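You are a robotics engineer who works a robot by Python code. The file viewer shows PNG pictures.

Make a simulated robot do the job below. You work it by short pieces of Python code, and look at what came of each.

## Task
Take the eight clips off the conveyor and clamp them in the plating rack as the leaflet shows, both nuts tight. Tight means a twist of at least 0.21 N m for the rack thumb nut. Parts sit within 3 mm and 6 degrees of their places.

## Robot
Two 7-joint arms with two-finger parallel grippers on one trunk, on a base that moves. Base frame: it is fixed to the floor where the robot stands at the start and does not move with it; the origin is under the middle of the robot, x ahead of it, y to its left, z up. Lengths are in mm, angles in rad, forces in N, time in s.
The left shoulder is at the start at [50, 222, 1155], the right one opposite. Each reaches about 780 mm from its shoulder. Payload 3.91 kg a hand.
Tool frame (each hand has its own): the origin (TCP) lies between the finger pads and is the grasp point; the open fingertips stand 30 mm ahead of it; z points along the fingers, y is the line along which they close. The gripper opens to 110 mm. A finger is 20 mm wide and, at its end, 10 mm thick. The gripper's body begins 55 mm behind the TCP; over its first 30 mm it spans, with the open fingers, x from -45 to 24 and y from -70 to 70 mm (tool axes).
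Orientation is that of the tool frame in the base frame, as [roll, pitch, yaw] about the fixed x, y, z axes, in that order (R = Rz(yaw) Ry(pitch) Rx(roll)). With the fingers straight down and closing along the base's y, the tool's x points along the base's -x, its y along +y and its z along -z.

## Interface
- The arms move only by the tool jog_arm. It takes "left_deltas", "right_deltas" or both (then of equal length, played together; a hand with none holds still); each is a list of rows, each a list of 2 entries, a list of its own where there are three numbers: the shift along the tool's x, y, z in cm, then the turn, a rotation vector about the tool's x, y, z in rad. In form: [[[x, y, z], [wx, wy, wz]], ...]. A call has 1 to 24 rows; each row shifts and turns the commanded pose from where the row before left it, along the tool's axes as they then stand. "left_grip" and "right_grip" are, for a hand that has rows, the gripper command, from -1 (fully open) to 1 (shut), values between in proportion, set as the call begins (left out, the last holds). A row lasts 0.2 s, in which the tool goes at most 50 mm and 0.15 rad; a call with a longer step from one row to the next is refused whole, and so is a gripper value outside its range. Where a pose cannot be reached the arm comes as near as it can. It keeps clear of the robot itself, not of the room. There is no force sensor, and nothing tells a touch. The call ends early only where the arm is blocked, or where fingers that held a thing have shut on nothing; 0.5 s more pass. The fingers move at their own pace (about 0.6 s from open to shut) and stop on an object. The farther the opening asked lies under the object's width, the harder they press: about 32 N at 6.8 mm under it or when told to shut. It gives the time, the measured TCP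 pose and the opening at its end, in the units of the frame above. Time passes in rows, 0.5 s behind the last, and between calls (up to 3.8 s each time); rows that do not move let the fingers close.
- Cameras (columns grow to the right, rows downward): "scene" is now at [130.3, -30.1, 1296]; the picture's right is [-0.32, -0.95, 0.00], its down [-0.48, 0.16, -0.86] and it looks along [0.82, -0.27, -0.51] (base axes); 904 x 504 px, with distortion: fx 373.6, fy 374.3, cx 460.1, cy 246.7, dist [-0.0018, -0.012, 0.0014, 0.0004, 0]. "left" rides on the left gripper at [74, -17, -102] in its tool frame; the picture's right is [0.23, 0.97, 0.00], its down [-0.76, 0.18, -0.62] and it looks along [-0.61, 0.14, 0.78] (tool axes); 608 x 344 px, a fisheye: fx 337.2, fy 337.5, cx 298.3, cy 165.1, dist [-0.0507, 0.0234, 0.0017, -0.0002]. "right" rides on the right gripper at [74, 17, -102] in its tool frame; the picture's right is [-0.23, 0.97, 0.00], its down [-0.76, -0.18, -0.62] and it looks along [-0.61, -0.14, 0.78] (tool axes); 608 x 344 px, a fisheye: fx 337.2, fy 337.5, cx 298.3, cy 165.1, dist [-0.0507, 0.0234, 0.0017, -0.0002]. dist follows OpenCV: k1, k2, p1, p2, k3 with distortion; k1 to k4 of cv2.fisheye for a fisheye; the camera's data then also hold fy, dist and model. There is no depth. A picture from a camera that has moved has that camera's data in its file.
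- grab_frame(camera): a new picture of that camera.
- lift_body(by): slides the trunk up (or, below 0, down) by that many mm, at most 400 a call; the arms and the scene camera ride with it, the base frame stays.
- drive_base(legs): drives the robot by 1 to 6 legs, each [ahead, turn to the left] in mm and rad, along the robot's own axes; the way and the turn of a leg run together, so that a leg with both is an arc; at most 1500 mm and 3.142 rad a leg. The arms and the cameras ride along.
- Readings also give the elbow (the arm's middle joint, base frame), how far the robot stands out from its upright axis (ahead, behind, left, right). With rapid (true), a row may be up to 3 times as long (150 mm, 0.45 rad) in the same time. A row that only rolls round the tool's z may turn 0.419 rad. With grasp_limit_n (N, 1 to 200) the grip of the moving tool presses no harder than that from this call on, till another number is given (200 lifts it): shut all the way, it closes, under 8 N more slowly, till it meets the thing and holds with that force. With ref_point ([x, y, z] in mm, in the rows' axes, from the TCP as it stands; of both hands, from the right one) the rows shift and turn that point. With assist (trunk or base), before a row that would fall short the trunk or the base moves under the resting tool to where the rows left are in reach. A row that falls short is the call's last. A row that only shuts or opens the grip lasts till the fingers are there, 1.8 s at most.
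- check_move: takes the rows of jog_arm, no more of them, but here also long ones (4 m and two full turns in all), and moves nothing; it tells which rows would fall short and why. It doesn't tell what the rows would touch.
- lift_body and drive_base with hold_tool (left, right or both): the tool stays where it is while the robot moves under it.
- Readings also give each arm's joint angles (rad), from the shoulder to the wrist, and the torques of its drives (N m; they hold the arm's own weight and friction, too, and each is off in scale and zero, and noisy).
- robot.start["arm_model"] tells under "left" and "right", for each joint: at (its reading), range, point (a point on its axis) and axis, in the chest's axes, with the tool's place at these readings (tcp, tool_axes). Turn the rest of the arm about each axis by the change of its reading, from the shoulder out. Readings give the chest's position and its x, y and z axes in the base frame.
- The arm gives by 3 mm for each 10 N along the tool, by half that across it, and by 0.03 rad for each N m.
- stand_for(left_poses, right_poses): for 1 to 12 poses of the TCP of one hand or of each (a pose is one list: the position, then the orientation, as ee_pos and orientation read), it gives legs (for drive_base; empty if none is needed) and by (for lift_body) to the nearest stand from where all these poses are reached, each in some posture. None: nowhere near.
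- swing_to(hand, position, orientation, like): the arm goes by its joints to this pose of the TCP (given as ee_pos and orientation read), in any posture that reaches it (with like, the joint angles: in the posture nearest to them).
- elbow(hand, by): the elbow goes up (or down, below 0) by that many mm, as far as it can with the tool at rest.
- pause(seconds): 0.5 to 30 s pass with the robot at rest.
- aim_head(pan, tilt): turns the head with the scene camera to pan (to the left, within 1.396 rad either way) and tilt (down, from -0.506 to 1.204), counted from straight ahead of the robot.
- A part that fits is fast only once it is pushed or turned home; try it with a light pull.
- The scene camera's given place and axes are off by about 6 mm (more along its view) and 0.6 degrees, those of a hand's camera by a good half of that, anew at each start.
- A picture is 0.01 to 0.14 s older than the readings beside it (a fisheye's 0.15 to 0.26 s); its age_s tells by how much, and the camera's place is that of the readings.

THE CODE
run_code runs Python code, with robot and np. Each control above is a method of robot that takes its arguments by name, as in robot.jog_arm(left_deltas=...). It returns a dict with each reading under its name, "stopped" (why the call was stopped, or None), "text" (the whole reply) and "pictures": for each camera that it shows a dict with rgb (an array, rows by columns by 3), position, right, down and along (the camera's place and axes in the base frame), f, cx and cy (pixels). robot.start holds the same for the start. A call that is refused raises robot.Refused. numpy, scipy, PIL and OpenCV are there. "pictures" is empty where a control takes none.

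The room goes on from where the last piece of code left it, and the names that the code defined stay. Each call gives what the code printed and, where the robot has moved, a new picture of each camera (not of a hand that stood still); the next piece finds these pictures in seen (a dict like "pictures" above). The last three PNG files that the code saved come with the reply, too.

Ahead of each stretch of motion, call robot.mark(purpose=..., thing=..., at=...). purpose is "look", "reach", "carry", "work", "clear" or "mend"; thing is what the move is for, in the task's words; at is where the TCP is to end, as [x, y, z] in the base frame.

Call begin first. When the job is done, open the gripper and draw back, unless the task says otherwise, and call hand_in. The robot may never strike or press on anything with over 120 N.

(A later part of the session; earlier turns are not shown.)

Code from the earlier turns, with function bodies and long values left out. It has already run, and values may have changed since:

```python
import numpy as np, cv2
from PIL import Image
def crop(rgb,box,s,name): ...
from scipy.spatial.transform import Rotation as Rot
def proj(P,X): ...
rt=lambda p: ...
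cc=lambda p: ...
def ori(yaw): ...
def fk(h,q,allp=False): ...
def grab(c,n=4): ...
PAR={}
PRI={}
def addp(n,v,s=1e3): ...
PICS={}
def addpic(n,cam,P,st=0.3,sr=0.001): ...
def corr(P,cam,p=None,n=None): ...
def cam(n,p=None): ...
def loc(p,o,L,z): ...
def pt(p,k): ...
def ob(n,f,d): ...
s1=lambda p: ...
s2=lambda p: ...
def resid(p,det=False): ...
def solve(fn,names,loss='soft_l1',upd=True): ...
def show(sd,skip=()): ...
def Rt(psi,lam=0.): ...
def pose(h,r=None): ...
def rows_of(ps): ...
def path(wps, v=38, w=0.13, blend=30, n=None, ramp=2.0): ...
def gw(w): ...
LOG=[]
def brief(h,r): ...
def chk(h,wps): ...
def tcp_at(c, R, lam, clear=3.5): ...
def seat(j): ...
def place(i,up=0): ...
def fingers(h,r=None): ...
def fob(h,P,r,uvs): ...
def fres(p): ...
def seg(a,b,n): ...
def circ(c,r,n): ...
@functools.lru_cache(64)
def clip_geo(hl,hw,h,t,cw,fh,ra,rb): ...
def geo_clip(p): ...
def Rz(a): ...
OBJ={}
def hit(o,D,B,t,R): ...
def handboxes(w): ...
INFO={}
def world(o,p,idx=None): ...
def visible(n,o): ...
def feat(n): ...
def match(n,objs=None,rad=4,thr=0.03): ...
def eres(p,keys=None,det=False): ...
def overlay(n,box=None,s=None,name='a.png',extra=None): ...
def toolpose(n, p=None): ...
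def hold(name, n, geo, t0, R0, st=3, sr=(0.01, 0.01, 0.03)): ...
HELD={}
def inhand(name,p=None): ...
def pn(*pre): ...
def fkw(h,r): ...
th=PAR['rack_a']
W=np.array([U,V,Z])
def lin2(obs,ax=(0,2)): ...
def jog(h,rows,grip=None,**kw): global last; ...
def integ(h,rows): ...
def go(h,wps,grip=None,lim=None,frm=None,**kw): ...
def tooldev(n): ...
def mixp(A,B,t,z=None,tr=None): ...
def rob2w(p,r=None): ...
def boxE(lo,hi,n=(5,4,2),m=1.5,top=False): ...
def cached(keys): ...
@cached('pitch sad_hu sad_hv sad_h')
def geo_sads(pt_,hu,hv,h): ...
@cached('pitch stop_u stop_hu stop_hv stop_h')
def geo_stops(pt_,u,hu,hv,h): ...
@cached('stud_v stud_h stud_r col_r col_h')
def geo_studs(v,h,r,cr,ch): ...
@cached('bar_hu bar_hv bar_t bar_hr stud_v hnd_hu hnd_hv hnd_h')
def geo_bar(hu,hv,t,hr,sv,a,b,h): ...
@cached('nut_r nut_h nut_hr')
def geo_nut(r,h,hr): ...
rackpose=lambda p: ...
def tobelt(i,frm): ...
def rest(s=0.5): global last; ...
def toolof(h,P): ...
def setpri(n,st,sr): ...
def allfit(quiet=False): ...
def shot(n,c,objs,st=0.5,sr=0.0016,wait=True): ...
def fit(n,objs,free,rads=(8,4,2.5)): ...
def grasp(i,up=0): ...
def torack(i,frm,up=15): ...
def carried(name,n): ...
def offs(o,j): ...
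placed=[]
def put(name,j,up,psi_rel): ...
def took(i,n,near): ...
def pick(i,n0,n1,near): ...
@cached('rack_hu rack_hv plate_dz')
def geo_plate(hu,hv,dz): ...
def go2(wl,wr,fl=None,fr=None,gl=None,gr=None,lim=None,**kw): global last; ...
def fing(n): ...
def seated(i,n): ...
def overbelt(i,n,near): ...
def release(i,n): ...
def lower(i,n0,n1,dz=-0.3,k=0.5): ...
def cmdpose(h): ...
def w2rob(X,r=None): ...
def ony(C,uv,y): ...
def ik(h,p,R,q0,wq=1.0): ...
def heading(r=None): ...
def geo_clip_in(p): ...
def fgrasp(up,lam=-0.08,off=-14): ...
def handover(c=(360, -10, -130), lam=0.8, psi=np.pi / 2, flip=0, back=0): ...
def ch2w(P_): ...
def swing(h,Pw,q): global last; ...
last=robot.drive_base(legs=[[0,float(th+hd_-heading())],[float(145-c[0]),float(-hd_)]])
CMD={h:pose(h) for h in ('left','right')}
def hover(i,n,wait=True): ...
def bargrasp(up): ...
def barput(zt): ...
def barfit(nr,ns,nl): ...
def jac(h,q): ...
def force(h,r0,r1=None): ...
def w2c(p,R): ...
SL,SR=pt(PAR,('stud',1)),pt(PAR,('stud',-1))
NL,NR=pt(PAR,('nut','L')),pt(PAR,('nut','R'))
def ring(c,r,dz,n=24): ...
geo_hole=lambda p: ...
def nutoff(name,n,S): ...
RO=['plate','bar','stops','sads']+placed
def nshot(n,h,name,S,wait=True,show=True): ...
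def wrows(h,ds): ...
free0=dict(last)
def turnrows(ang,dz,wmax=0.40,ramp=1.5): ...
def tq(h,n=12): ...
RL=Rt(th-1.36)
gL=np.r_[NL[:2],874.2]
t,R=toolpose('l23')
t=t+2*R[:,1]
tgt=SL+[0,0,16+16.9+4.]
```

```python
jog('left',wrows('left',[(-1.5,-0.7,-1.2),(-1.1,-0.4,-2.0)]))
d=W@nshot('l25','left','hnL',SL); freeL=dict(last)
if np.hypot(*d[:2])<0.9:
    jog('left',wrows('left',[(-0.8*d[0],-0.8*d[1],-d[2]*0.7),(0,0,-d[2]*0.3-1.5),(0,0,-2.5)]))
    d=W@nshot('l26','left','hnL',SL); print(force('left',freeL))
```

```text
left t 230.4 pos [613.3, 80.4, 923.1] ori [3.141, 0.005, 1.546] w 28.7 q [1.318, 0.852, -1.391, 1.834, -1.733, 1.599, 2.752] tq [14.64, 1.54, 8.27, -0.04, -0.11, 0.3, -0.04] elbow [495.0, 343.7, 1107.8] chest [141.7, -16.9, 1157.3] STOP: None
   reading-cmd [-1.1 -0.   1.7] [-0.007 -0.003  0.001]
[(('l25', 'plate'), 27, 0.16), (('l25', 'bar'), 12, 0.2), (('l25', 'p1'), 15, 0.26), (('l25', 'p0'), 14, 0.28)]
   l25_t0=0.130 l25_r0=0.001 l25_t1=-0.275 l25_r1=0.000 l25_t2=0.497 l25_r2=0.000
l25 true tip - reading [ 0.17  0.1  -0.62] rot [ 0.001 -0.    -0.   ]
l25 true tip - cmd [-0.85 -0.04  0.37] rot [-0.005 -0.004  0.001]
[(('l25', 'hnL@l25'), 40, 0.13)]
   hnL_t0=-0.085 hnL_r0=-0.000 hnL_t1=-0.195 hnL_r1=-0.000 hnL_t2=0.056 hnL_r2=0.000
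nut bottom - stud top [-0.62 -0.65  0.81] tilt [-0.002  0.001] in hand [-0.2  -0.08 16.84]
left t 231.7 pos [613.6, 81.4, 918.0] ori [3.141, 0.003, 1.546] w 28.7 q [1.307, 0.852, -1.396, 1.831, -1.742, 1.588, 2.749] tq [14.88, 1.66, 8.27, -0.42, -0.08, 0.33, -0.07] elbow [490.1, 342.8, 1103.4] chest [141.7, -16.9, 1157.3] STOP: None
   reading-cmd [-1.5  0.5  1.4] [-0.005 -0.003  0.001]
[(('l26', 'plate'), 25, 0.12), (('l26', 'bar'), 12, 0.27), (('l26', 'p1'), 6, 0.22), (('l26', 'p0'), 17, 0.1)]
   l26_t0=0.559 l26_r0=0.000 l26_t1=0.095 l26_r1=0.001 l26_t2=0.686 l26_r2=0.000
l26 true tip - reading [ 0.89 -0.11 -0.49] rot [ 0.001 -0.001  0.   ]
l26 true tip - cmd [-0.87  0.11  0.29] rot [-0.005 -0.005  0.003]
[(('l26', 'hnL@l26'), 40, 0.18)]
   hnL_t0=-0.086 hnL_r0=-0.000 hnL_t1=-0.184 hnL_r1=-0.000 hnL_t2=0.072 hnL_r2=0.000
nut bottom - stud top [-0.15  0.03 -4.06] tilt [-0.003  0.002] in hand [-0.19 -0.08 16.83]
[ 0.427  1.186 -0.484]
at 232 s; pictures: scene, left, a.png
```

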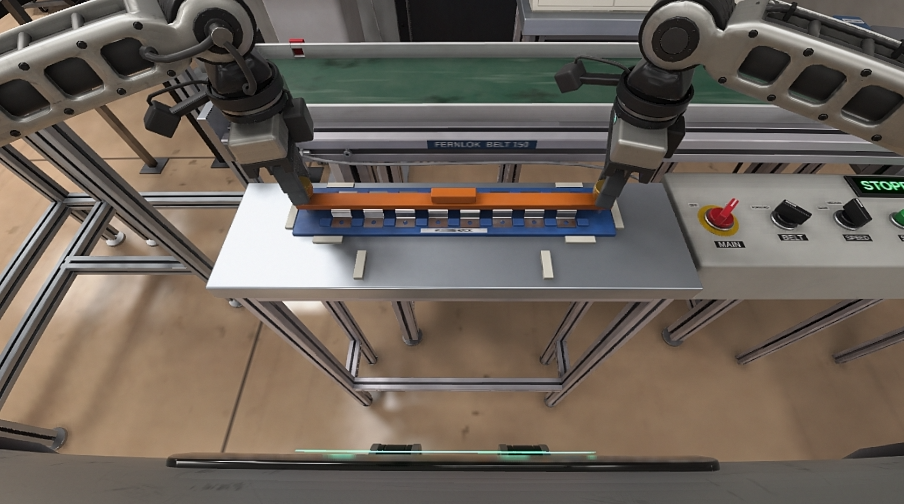

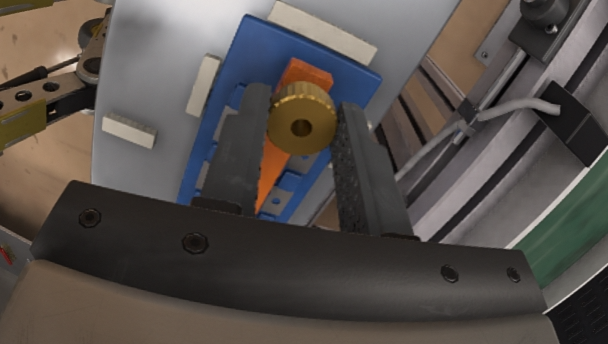

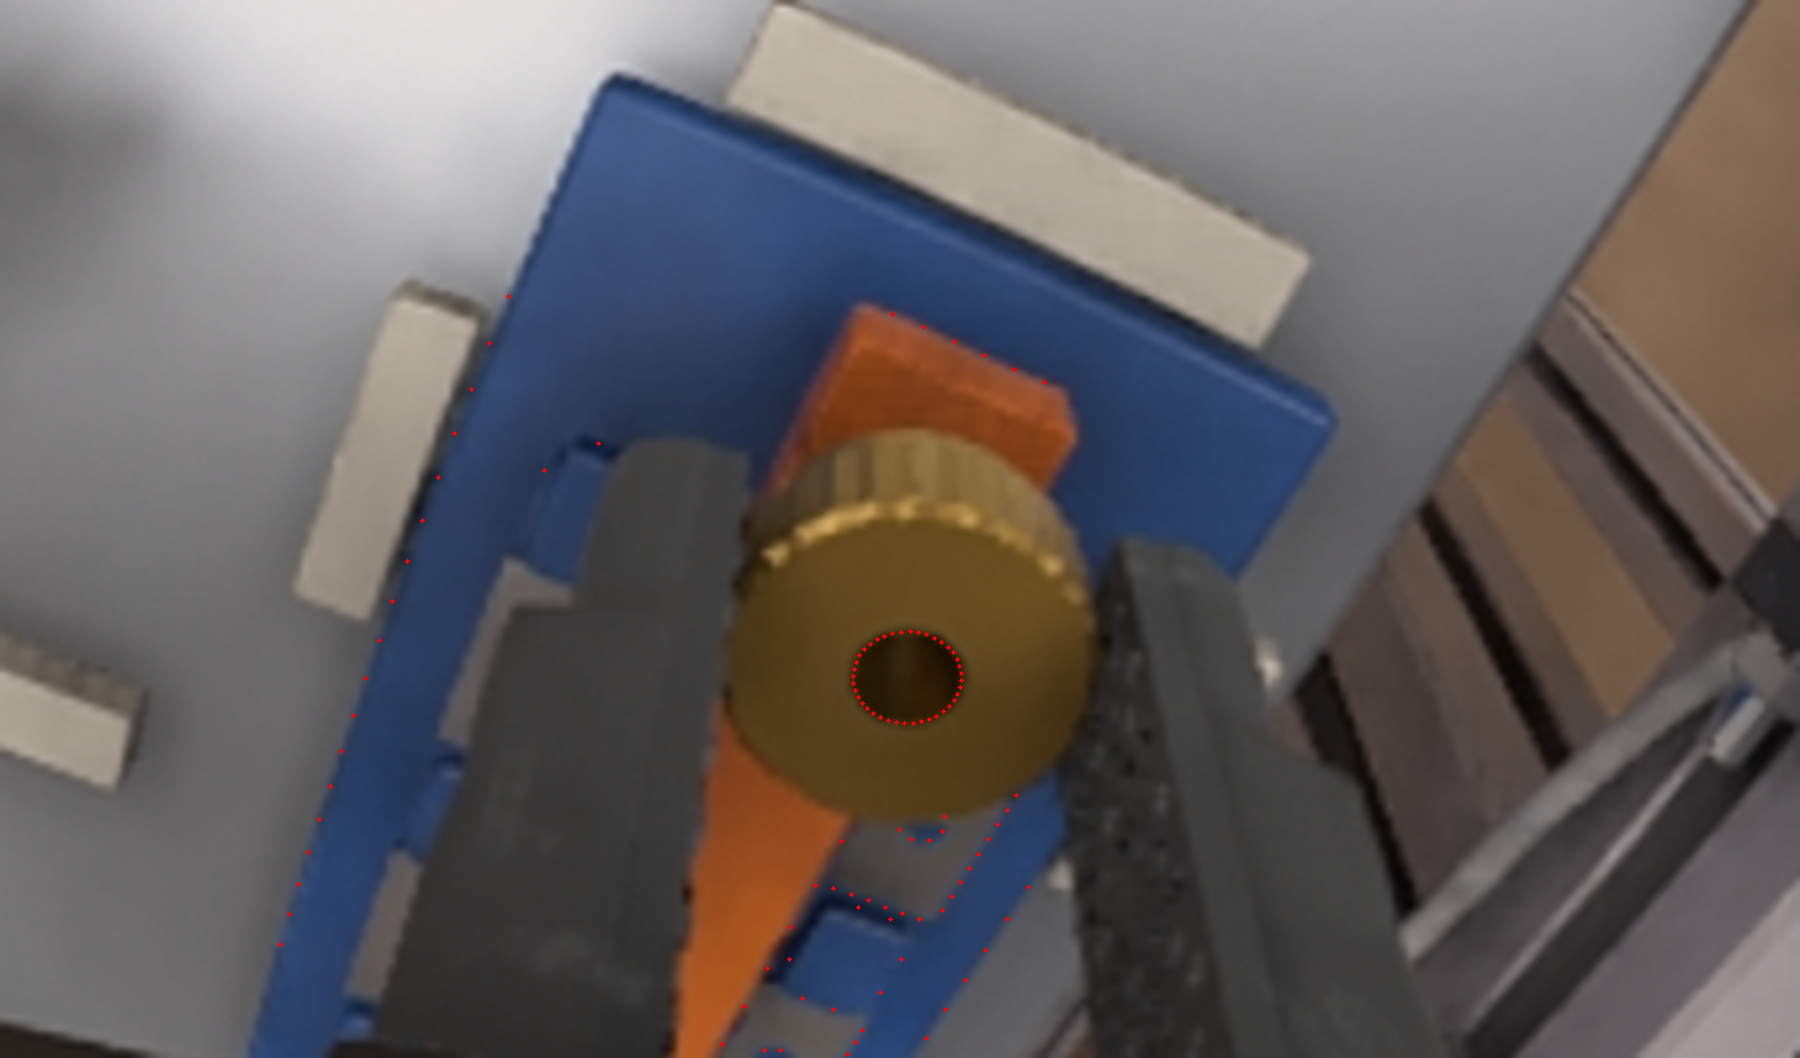

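```python
freeL=dict(last)
jog('left',wrows('left',[(0,0,-3.0),(0,0,-2.7),(0,0,-1.7)]))
d=W@nshot('l27','left','hnL',SL,show=False); print(force('left',freeL))
assert d[2]<-8
robot.mark(purpose='work',thing='left thumb nut',at=[SL[0],SL[1],905.])
jog('left',turnrows(5.6,2.0))
d=W@nshot('l28','left','hnL',SL); print(force('left',freeL))
def bores(ns,name='b.png'):
    ims=[]
    for n in ns:
        o=[o for o in INFO[n]['objs'] if o.startswith('hn')][0]; c=proj(cam(n),OBJ[o][1](PAR)[0][None])[0]
        M=np.array([[1/12,0,c[0]-15],[0,1/12,c[1]-15]]); im=cv2.warpAffine(PICS[n][1]['img'],M,(360,360),flags=cv2.INTER_CUBIC|cv2.WARP_INVERSE_MAP); ims.append(np.clip(im*255/im.max(),0,255).astype(np.uint8))
    Image.fromarray(np.hstack(ims)).save(name)
bores(['r42','r44','l27','l28'])
```

```text
left t 233.1 pos [613.1, 81.4, 912.7] ori [3.14, 0.003, 1.547] w 29.0 q [1.297, 0.852, -1.4, 1.829, -1.754, 1.578, 2.749] tq [12.08, 1.96, 6.35, 0.26, 0.18, 0.39, 0.01] elbow [493.6, 343.5, 1104.5] chest [141.6, -17.0, 1157.4] STOP: None
   reading-cmd [-2.   0.4  3.5] [-0.005 -0.004  0.002]
[(('l27', 'plate'), 24, 0.04), (('l27', 'bar'), 12, 0.23), (('l27', 'p0'), 23, 0.21)]
   l27_t0=0.199 l27_r0=0.000 l27_t1=-0.181 l27_r1=0.001 l27_t2=1.133 l27_r2=0.001
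l27 true tip - reading [ 0.48 -0.33 -1.03] rot [ 0.001 -0.001 -0.   ]
l27 true tip - cmd [-0.53 -0.22  2.82] rot [-0.005 -0.005  0.002]
[(('l27', 'hnL@l27'), 40, 0.29)]
   hnL_t0=0.005 hnL_r0=0.001 hnL_t1=-0.539 hnL_r1=0.000 hnL_t2=-0.041 hnL_r2=0.000
nut bottom - stud top [ 0.36 -0.6  -9.04] tilt [-0.003  0.   ] in hand [-0.54  0.02 16.94]
[ 2.355 -0.467  5.805]
left t 237.2 pos [612.3, 81.8, 910.8] ori [-3.139, 0.005, 2.231] w 28.9 q [1.449, 0.857, -1.595, 1.827, -1.677, 1.475, -2.836] tq [12.89, 0.17, 6.03, -0.94, 0.04, -0.06, -0.07] elbow [498.9, 343.2, 1129.3] chest [141.6, -16.1, 1155.0] STOP: None
   reading-cmd [-2.9  0.6  3.6] [-0.007 -0.004  0.002]
[(('l28', 'plate'), 3, 0.85), (('l28', 'bar'), 17, 0.65), (('l28', 'p1'), 48, 0.14), (('l28', 'p0'), 56, 0.15), (('l28', 'p3'), 4, 0.74), (('l28', 'p2'), 40, 0.24)]
   l28_t0=0.009 l28_r0=-0.001 l28_t1=0.485 l28_r1=-0.001 l28_t2=0.573 l28_r2=-0.000
l28 true tip - reading [ 0.69 -0.43 -0.1 ] rot [-0.001 -0.    -0.   ]
l28 true tip - cmd [-1.4   0.15  3.85] rot [-0.007 -0.005  0.003]
[(('l28', 'hnL@l28'), 39, 0.27)]
   hnL_t0=-0.038 hnL_r0=0.001 hnL_t1=-0.645 hnL_r1=0.000 hnL_t2=-0.021 hnL_r2=-0.000
nut bottom - stud top [-0.18 -0.14 -9.99] tilt [-0.001  0.003] in hand [-0.65 -0.02 16.92]
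[-3.197  2.69   9.473]
at 238 s; pictures: scene, left, a.png, b.png
```

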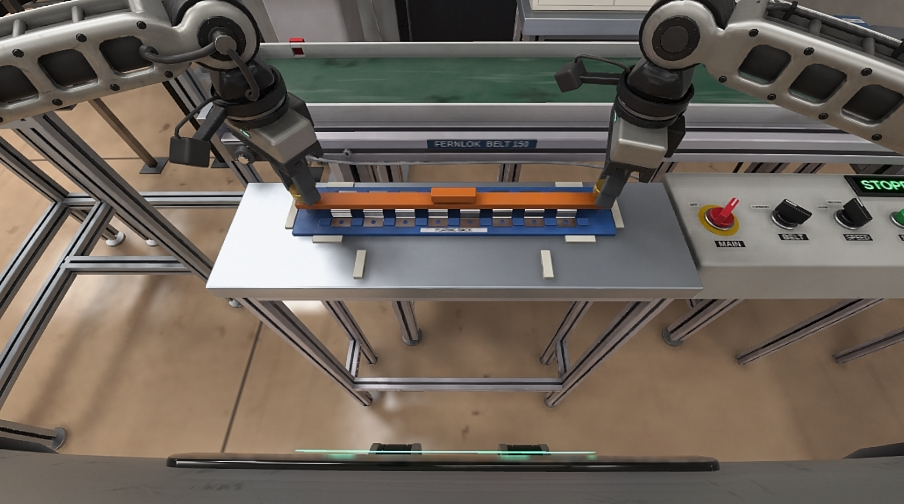

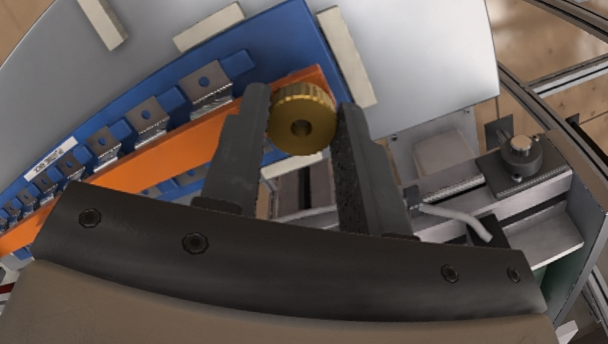

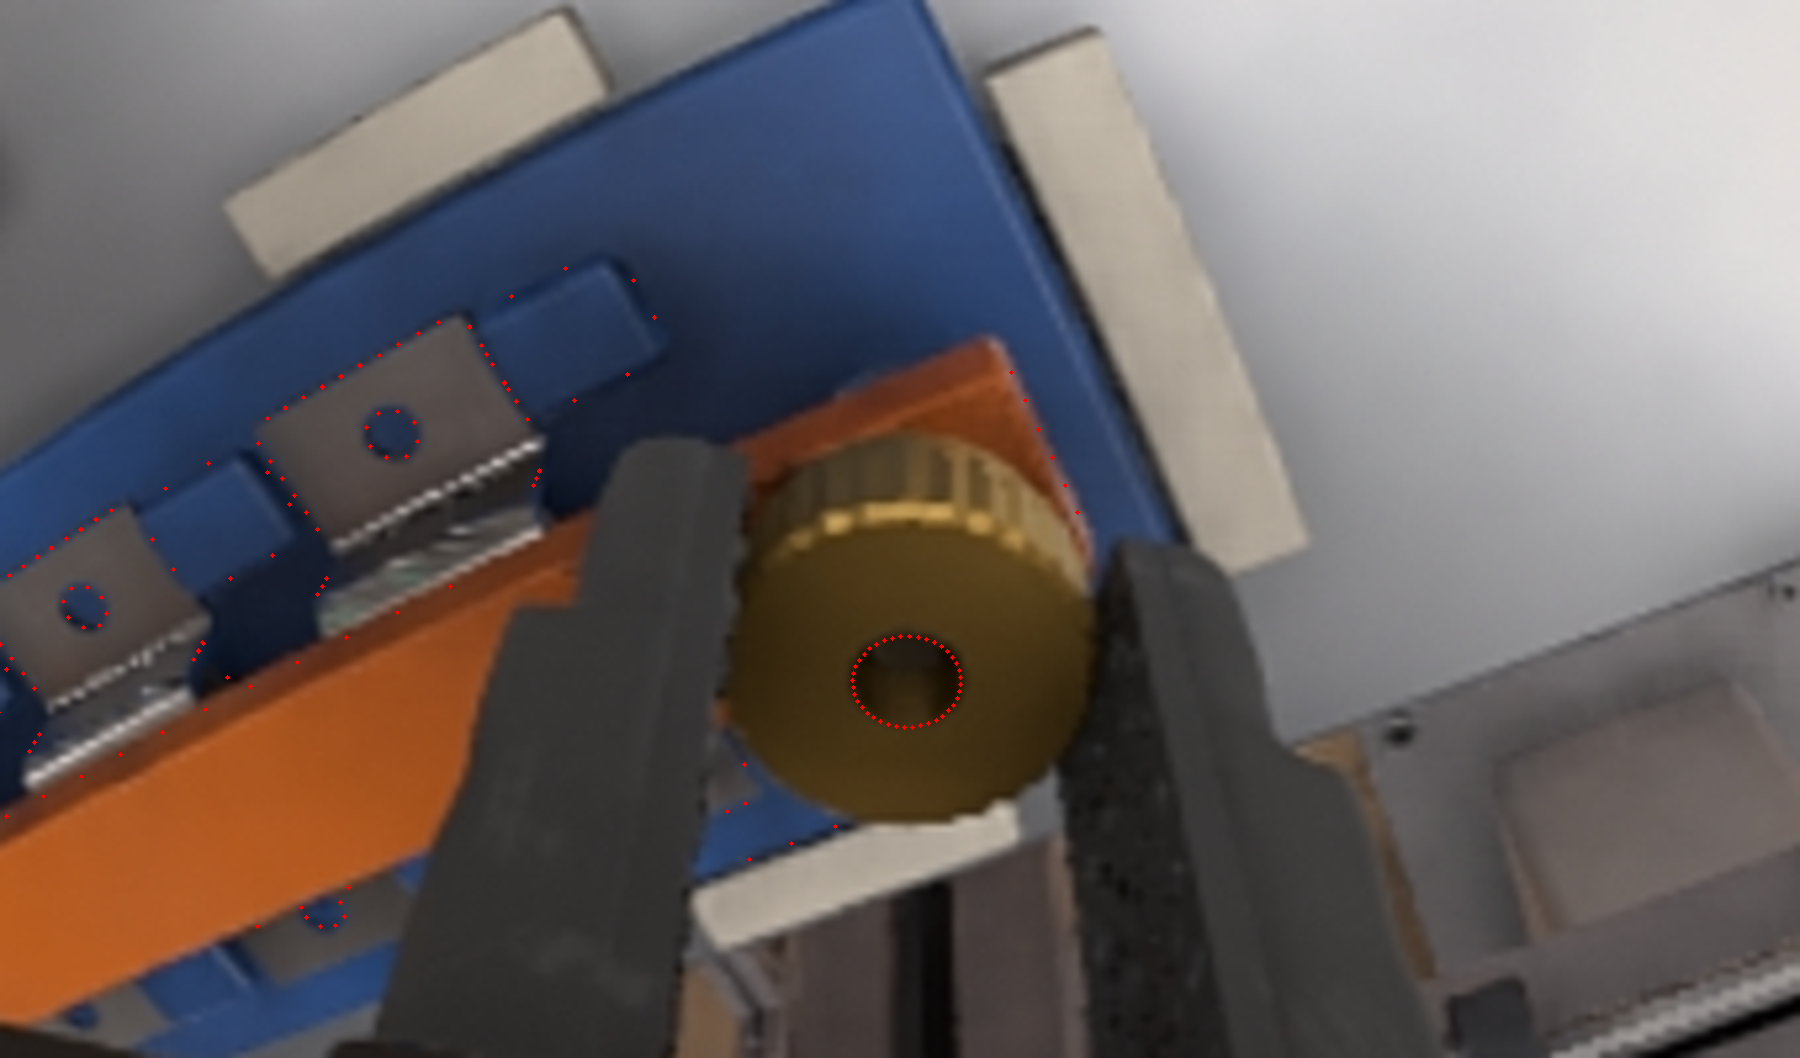

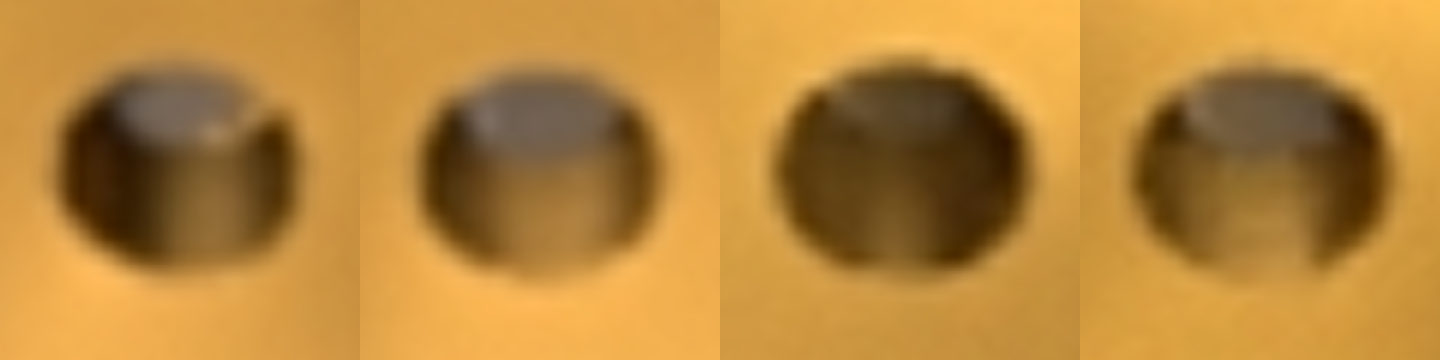

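```python
Z0=[[0.,0.,0.],[0.,0.,0.]]
def both(rl,rr,g=None,lim=None):
    global last
    a=dict(left_deltas=rl,right_deltas=rr)
    if g is not None: a.update(left_grip=gw(g),right_grip=gw(g))
    if lim: a['grasp_limit_n']=lim
    t0=last['time_s']; last=robot.jog_arm(**a); LOG.append({k:v for k,v in last.items() if k!='pictures'}); print('rows',len(rl),'dt',round(last['time_s']-t0,1))
    for h in ('left','right'):
        integ(h,a[h+'_deltas']); brief(h,last)
    if last['stopped']: raise RuntimeError(last['text'])
import io,contextlib
NN={'left':29,'right':45}; HN={'left':('hnL',SL),'right':('hnR',SR)}; BOR=[]
for nm in ('hnL','hnR'): PRI[nm+'_t2']=(0.,1.5)
def look(wait=True,hs=('left','right')):
    if wait: rest()
    out={}
    for h in hs:
        n=h[0]+str(NN[h]); NN[h]+=1; nm,S=HN[h]
        with contextlib.redirect_stdout(io.StringIO()):
            shot(n,h,RO,wait=False); fit(n,['plate','bar']+placed,[n],rads=(4,2.5,1.8)); o=carried(nm,n)
            t,R=toolpose(n); fit(n,[o],[nm],rads=(6,4,2.5,1.8))
        c=OBJ[o][1](PAR)[0]; C=cam(n)['position']; D=c-C; k=((S-C)[:2]@D[:2])/(D[:2]@D[:2]); zz=(C+k*D)[2]
        print(n,'tip-stud',(W@(t+23*R[:,2]-S))[:2].round(2),'tcp z %.2f (cmd %.2f)'%(t[2],CMD[h][0][2]),'nut top z %.2f / on axis %.2f'%(c[2],zz),'in hand',inhand(nm)[0].round(2),'w',last[h+'_width'],'q7',last[h+'_joint angles'][6],'tq7',[r[h+'_joint torques'][6] for r in LOG[-2:]],'yaw-cmd %.4f'%Rot.from_matrix(R@CMD[h][1].T).as_rotvec()[2])
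        out[h]=n
    return out
robot.mark(purpose='work',thing='both thumb nuts',at=[SR[0],SR[1],905.])
both([Z0]+turnrows(-5.6,-3.3),[Z0]+turnrows(-5.6,-2.0),g=40)
look()
```

```text
rows 17 dt 4.1
left t 241.8 pos [612.5, 81.3, 911.0] ori [3.141, -0.001, 1.551] w 39.5 q [1.3, 0.848, -1.412, 1.827, -1.756, 1.573, 2.756] tq [14.62, 2.19, 7.89, 0.0, 0.01, 0.38, -0.13] elbow [492.3, 343.7, 1102.1] chest [141.6, -16.1, 1158.9] STOP: None
right t 241.8 pos [519.7, -308.0, 909.2] ori [3.14, -0.004, 0.377] w 39.3 q [1.457, 0.815, -1.618, 1.819, 1.461, -1.463, -2.747] tq [10.74, -0.68, 6.66, 0.09, -0.07, -0.15, 0.03] elbow [299.5, -490.6, 1132.8] chest [141.6, -16.1, 1158.9] STOP: None
l29 tip-stud [ 0.11 -0.53] tcp z 910.71 (cmd 910.51) nut top z 891.27 / on axis 894.82 in hand [-1.53  0.94 19.44] w 39.5 q7 2.752 tq7 [-0.13, -0.12] yaw-cmd 0.0034
r45 tip-stud [ 0.06 -0.15] tcp z 910.00 (cmd 909.09) nut top z 893.28 / on axis 893.88 in hand [-0.27 -0.39 16.72] w 39.3 q7 -2.744 tq7 [0.03, 0.06] yaw-cmd -0.0050
at 242 s; pictures: scene, right, left
```

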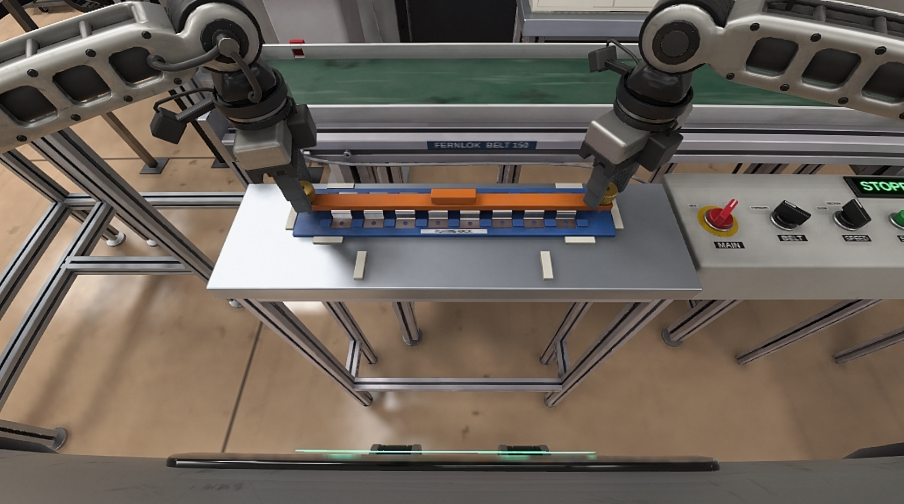

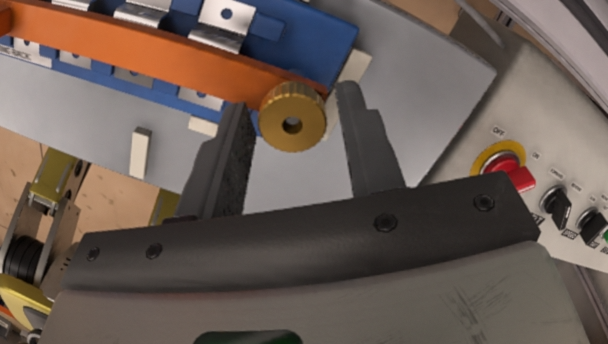

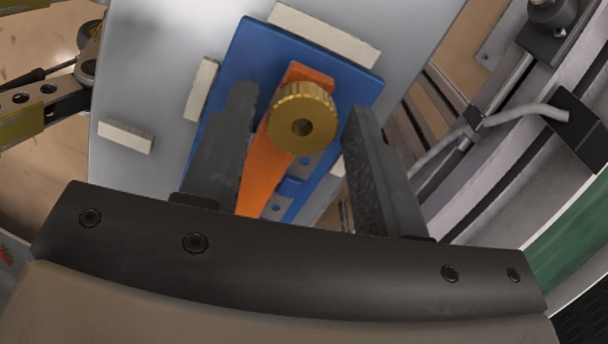

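```python
for nm in ('hnL','hnR'): PRI[nm+'_t2']=(0.,0.3)
FEED=1.25/2/np.pi
def stroke(a=5.6,lim=10): both([Z0,Z0]+turnrows(a,a*FEED),[Z0,Z0]+turnrows(a,a*FEED),g=0,lim=lim)
def rewind(a=5.6): both([Z0]+turnrows(-a,0),[Z0]+turnrows(-a,0),g=40)
stroke(); A=look()
ok=all(abs(np.mean([r[h+'_joint torques'][6] for r in LOG[-2:]]))<0.2 for h in ('left','right'))
if ok:
    rewind(); stroke(); B=look(); bores(['r44',A['right'],B['right']],'a.png'); bores(['l28',A['left'],B['left']],'b.png')
```

```text
rows 18 dt 4.6
left t 246.9 pos [613.4, 80.9, 910.6] ori [-3.14, 0.0, 2.223] w 29.3 q [1.463, 0.855, -1.621, 1.826, -1.672, 1.461, -2.841] tq [14.4, 0.68, 7.33, -1.13, 0.07, 0.62, -0.1] elbow [498.5, 345.4, 1132.7] chest [141.6, -17.7, 1157.0] STOP: None
right t 246.9 pos [519.6, -308.2, 907.8] ori [3.137, -0.001, 1.052] w 29.1 q [1.281, 0.808, -1.391, 1.82, 1.367, -1.585, 2.841] tq [9.87, 0.52, 6.71, 0.83, -0.19, -0.29, 0.05] elbow [297.1, -489.8, 1098.0] chest [141.6, -17.7, 1157.0] STOP: None
l30 tip-stud [-0.37  0.1 ] tcp z 910.10 (cmd 909.40) nut top z 893.20 / on axis 893.01 in hand [-0.28 -0.03 16.9 ] w 29.3 q7 -2.84 tq7 [-0.1, 0.02] yaw-cmd -0.0029
r46 tip-stud [-0.02 -0.35] tcp z 908.19 (cmd 907.97) nut top z 891.32 / on axis 892.75 in hand [-0.49 -0.31 16.86] w 29.1 q7 2.84 tq7 [0.05, -0.05] yaw-cmd -0.0064
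rows 17 dt 4.1
left t 251.5 pos [612.2, 81.5, 909.7] ori [-3.14, 0.003, 1.551] w 40.4 q [1.286, 0.853, -1.398, 1.833, -1.759, 1.574, 2.752] tq [14.53, 1.66, 7.74, -0.23, -0.01, 0.3, -0.13] elbow [489.8, 342.8, 1100.2] chest [141.5, -17.5, 1157.4] STOP: None
right t 251.5 pos [519.3, -308.4, 907.4] ori [3.139, -0.001, 0.375] w 40.0 q [1.445, 0.817, -1.607, 1.82, 1.452, -1.468, -2.745] tq [9.91, -0.6, 6.56, 0.37, -0.03, -0.05, 0.04] elbow [302.2, -494.1, 1129.1] chest [141.5, -17.5, 1157.4] STOP: None
rows 18 dt 4.8
left t 256.3 pos [612.6, 82.4, 908.1] ori [-3.139, 0.0, 2.225] w 29.5 q [1.44, 0.857, -1.597, 1.826, -1.682, 1.473, -2.841] tq [15.37, 1.04, 7.47, -0.9, -0.17, 0.46, -0.04] elbow [495.2, 343.0, 1130.2] chest [141.8, -17.6, 1157.2] STOP: None
right t 256.3 pos [518.5, -309.0, 906.6] ori [3.139, -0.001, 1.052] w 29.6 q [1.272, 0.808, -1.388, 1.822, 1.36, -1.585, 2.84] tq [9.72, 1.37, 6.27, 0.83, 0.01, -0.84, 0.07] elbow [294.4, -493.1, 1097.4] chest [141.8, -17.6, 1157.2] STOP: None
l31 tip-stud [-0.8  0.3] tcp z 908.46 (cmd 908.28) nut top z 891.53 / on axis 891.85 in hand [-1.07  0.06 16.93] w 29.5 q7 -2.84 tq7 [-0.04, 0.05] yaw-cmd -0.0018
r47 tip-stud [-0.16 -0.79] tcp z 906.53 (cmd 906.86) nut top z 889.69 / on axis 891.96 in hand [-0.55 -0.33 16.84] w 29.5 q7 2.84 tq7 [0.07, 0.01] yaw-cmd -0.0081
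at 257 s; pictures: scene, right, left, a.png, b.png
```

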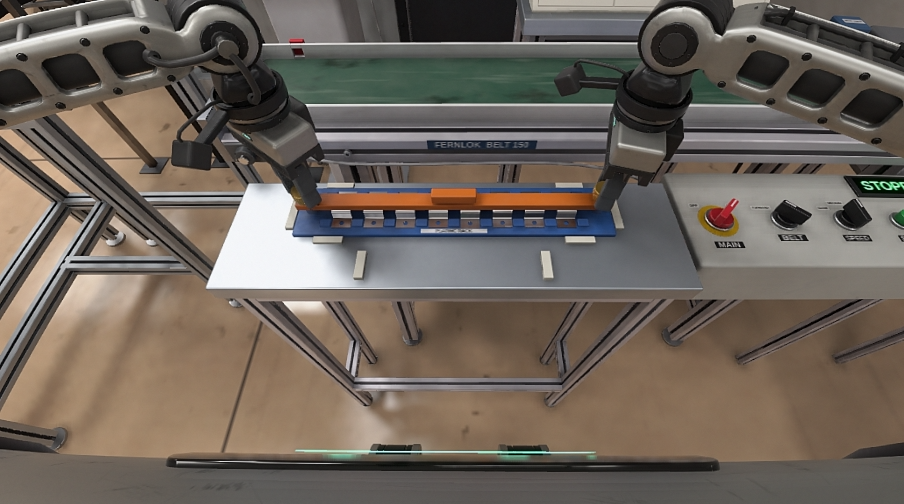

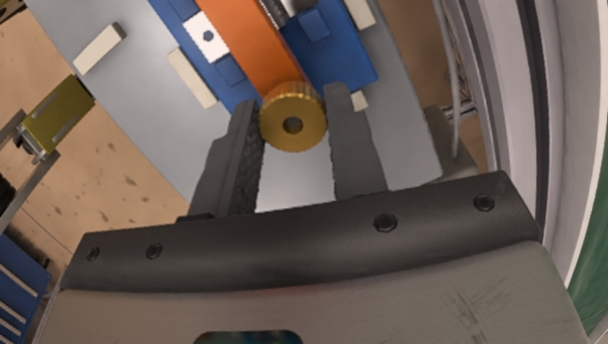

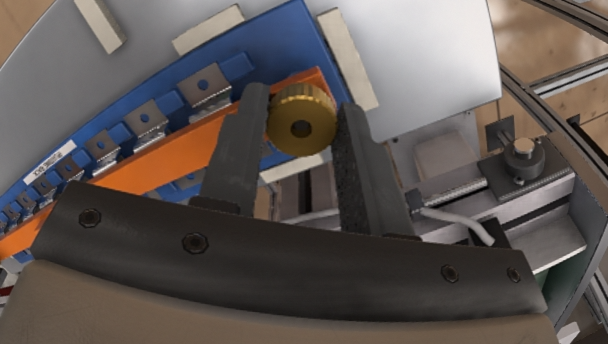

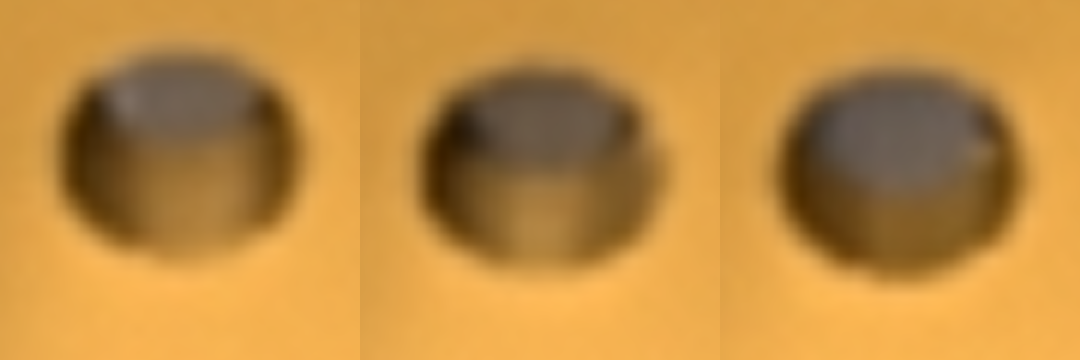

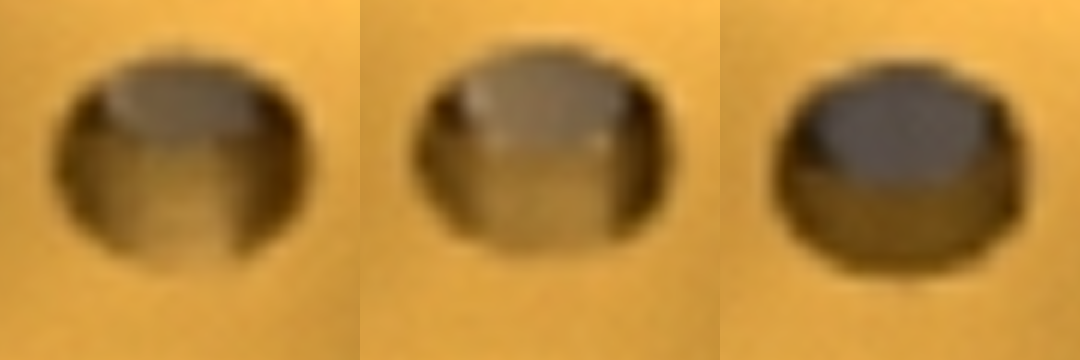

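```python
HIST=[A,B]
BASE={'left':-0.03,'right':0.03}
def t7(h,n=2): return np.mean([r[h+'_joint torques'][6] for r in LOG[-n:]])-BASE[h]
for i in range(2):
    rewind(); stroke(); HIST.append(look())
    if any(abs(t7(h))>0.11 for h in BASE): print('torque up'); break
bores([x['right'] for x in HIST[-4:]],'a.png'); bores([x['left'] for x in HIST[-4:]],'b.png')
```

```text
rows 17 dt 4.1
left t 260.9 pos [613.9, 81.2, 909.2] ori [-3.141, 0.003, 1.549] w 39.8 q [1.288, 0.846, -1.395, 1.826, -1.758, 1.581, 2.751] tq [14.27, 1.94, 7.96, -0.18, -0.14, 0.29, 0.02] elbow [491.6, 337.7, 1099.2] chest [141.1, -17.9, 1155.2] STOP: None
right t 260.9 pos [518.3, -308.9, 907.0] ori [3.14, -0.002, 0.378] w 39.6 q [1.468, 0.815, -1.632, 1.82, 1.466, -1.457, -2.747] tq [9.92, -0.43, 6.8, 0.17, -0.04, -0.01, 0.08] elbow [300.8, -494.2, 1131.2] chest [141.1, -17.9, 1155.2] STOP: None
rows 18 dt 4.7
left t 265.6 pos [613.3, 81.4, 908.2] ori [3.141, 0.004, 2.225] w 28.7 q [1.438, 0.855, -1.599, 1.829, -1.689, 1.466, -2.838] tq [14.46, 2.65, 6.87, -0.55, 0.08, 1.03, -0.04] elbow [497.4, 343.5, 1129.5] chest [142.0, -17.0, 1157.2] STOP: None
right t 265.6 pos [519.7, -308.4, 905.5] ori [3.139, 0.001, 1.054] w 28.7 q [1.267, 0.805, -1.384, 1.815, 1.36, -1.588, 2.838] tq [8.92, 1.77, 6.04, 0.07, -0.29, -0.44, 0.04] elbow [292.2, -487.9, 1093.6] chest [142.0, -17.0, 1157.2] STOP: None
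l32 tip-stud [-0.13 -0.25] tcp z 906.99 (cmd 907.17) nut top z 890.07 / on axis 890.58 in hand [-0.34  0.16 16.92] w 28.7 q7 -2.84 tq7 [-0.04, -0.08] yaw-cmd -0.0051
r48 tip-stud [0.09 0.06] tcp z 905.74 (cmd 905.74) nut top z 888.84 / on axis 889.70 in hand [-0.79  0.55 16.9 ] w 28.7 q7 2.84 tq7 [0.04, 0.03] yaw-cmd -0.0076
rows 17 dt 4.2
left t 270.4 pos [613.5, 81.6, 908.1] ori [-3.14, -0.002, 1.55] w 39.8 q [1.283, 0.846, -1.398, 1.824, -1.766, 1.576, 2.751] tq [14.86, 1.21, 7.86, -0.42, 0.0, 0.36, -0.12] elbow [493.1, 342.2, 1098.0] chest [141.9, -17.0, 1156.7] STOP: None
right t 270.4 pos [519.5, -308.5, 904.4] ori [3.141, 0.0, 0.373] w 39.8 q [1.438, 0.815, -1.606, 1.815, 1.452, -1.468, -2.745] tq [10.02, -0.36, 6.67, 0.4, -0.03, -0.1, -0.06] elbow [296.4, -493.0, 1125.5] chest [141.9, -17.0, 1156.7] STOP: None
rows 18 dt 4.8
left t 275.2 pos [612.6, 82.1, 904.9] ori [3.14, -0.005, 2.225] w 29.3 q [1.435, 0.852, -1.602, 1.822, -1.689, 1.47, -2.838] tq [16.07, 0.89, 8.13, -0.98, -0.52, 0.27, -0.27] elbow [494.1, 345.1, 1127.1] chest [141.3, -18.0, 1157.0] STOP: None
right t 275.2 pos [518.9, -308.3, 903.4] ori [3.135, 0.004, 1.058] w 29.0 q [1.264, 0.806, -1.384, 1.819, 1.351, -1.587, 2.836] tq [10.7, 0.98, 7.3, 0.47, -0.67, 0.31, 0.18] elbow [294.5, -492.0, 1094.8] chest [141.3, -18.0, 1157.0] STOP: None
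l33 tip-stud [-0.61  0.19] tcp z 905.44 (cmd 906.05) nut top z 888.46 / on axis 889.78 in hand [-1.57 -0.23 16.97] w 29.1 q7 -2.838 tq7 [-0.27, -0.11] yaw-cmd -0.0036
r49 tip-stud [-0.2  -0.93] tcp z 904.04 (cmd 904.63) nut top z 887.14 / on axis 888.82 in hand [-0.26  0.43 16.9 ] w 29.0 q7 2.836 tq7 [0.18, 0.15] yaw-cmd -0.0042
torque up
at 276 s; pictures: scene, left, a.png, b.png
```

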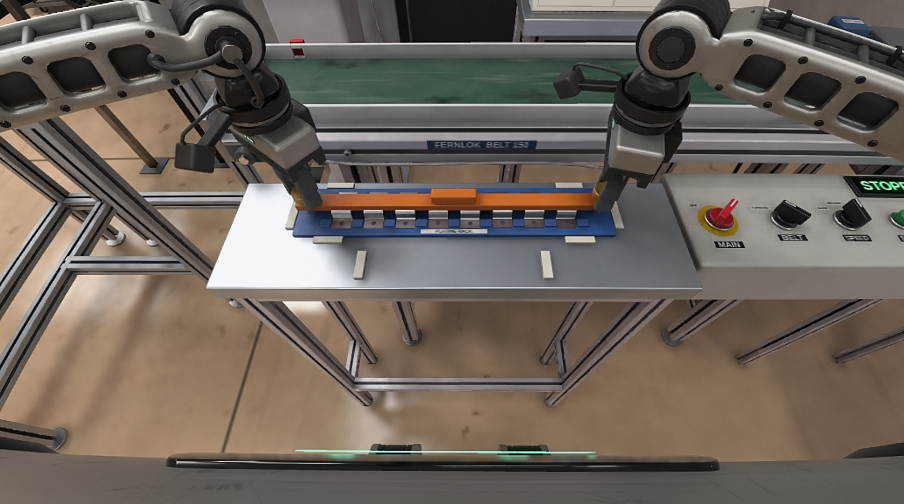

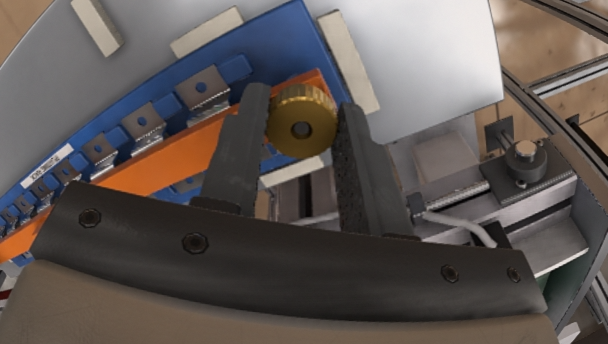

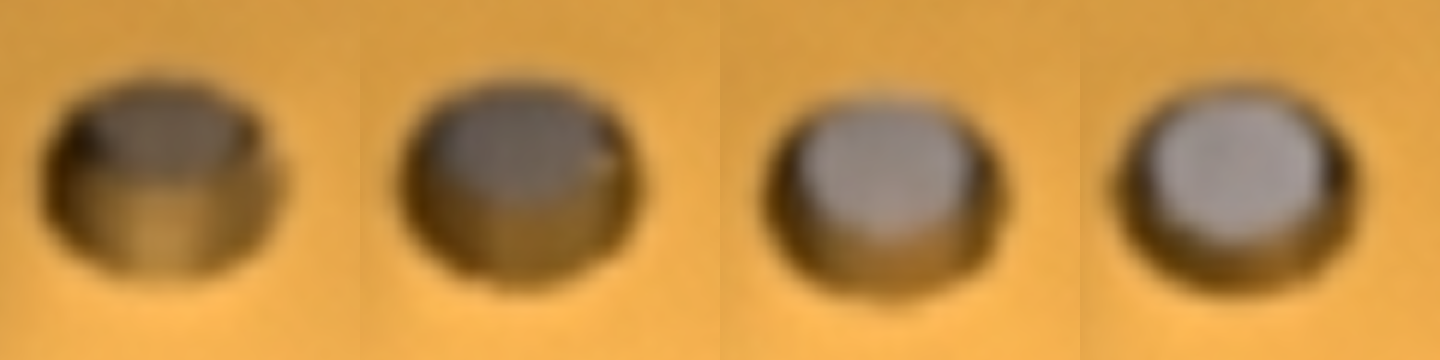

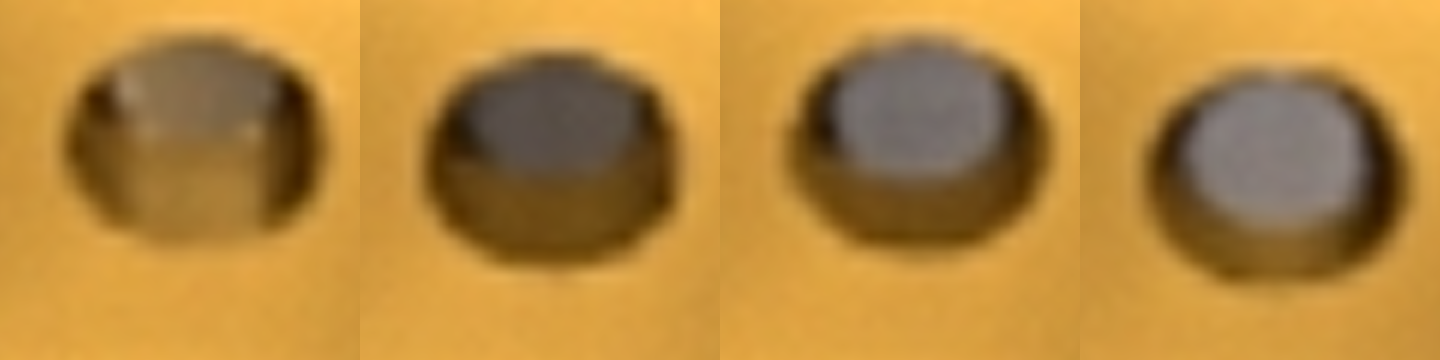

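```python
def avg(n=6):
    for _ in range(n): rest()
    o={}
    for h in BASE:
        T=np.array([r[h+'_joint torques'] for r in LOG[-n-1:]]); print(h,T[:,6],'mean',T.mean(0).round(3)); o[h]=T[:,6].mean()
    return o
T10=avg(4)
P=grab('scene'); crop(P['rgb'],(270,165,640,250),5,'c.png')
crop(PICS['l33'][1]['rgb'],(200,30,400,190),6,'a.png'); crop(PICS['r49'][1]['rgb'],(190,30,390,190),6,'b.png')
for h in BASE:
    T=np.array([r[h+'_joint torques'][6] for r in LOG if r['time_s']<205 and abs(abs(r[h+'_orientation'][0])-np.pi)<0.05 and abs(r[h+'_orientation'][1])<0.05]); print(h,'free mean',T.mean().round(3),T.std().round(3),len(T))
```

```text
left [-0.11 -0.1  -0.11 -0.09 -0.11] mean [15.806  1.078  8.566 -1.188 -0.464  0.1   -0.104]
right [0.15 0.12 0.11 0.14 0.13] mean [10.9    0.67   7.092  0.296 -0.556  0.214  0.13 ]
left free mean -0.048 0.022 69
right free mean 0.014 0.029 78
at 278 s; pictures: scene, c.png, a.png, b.png
```

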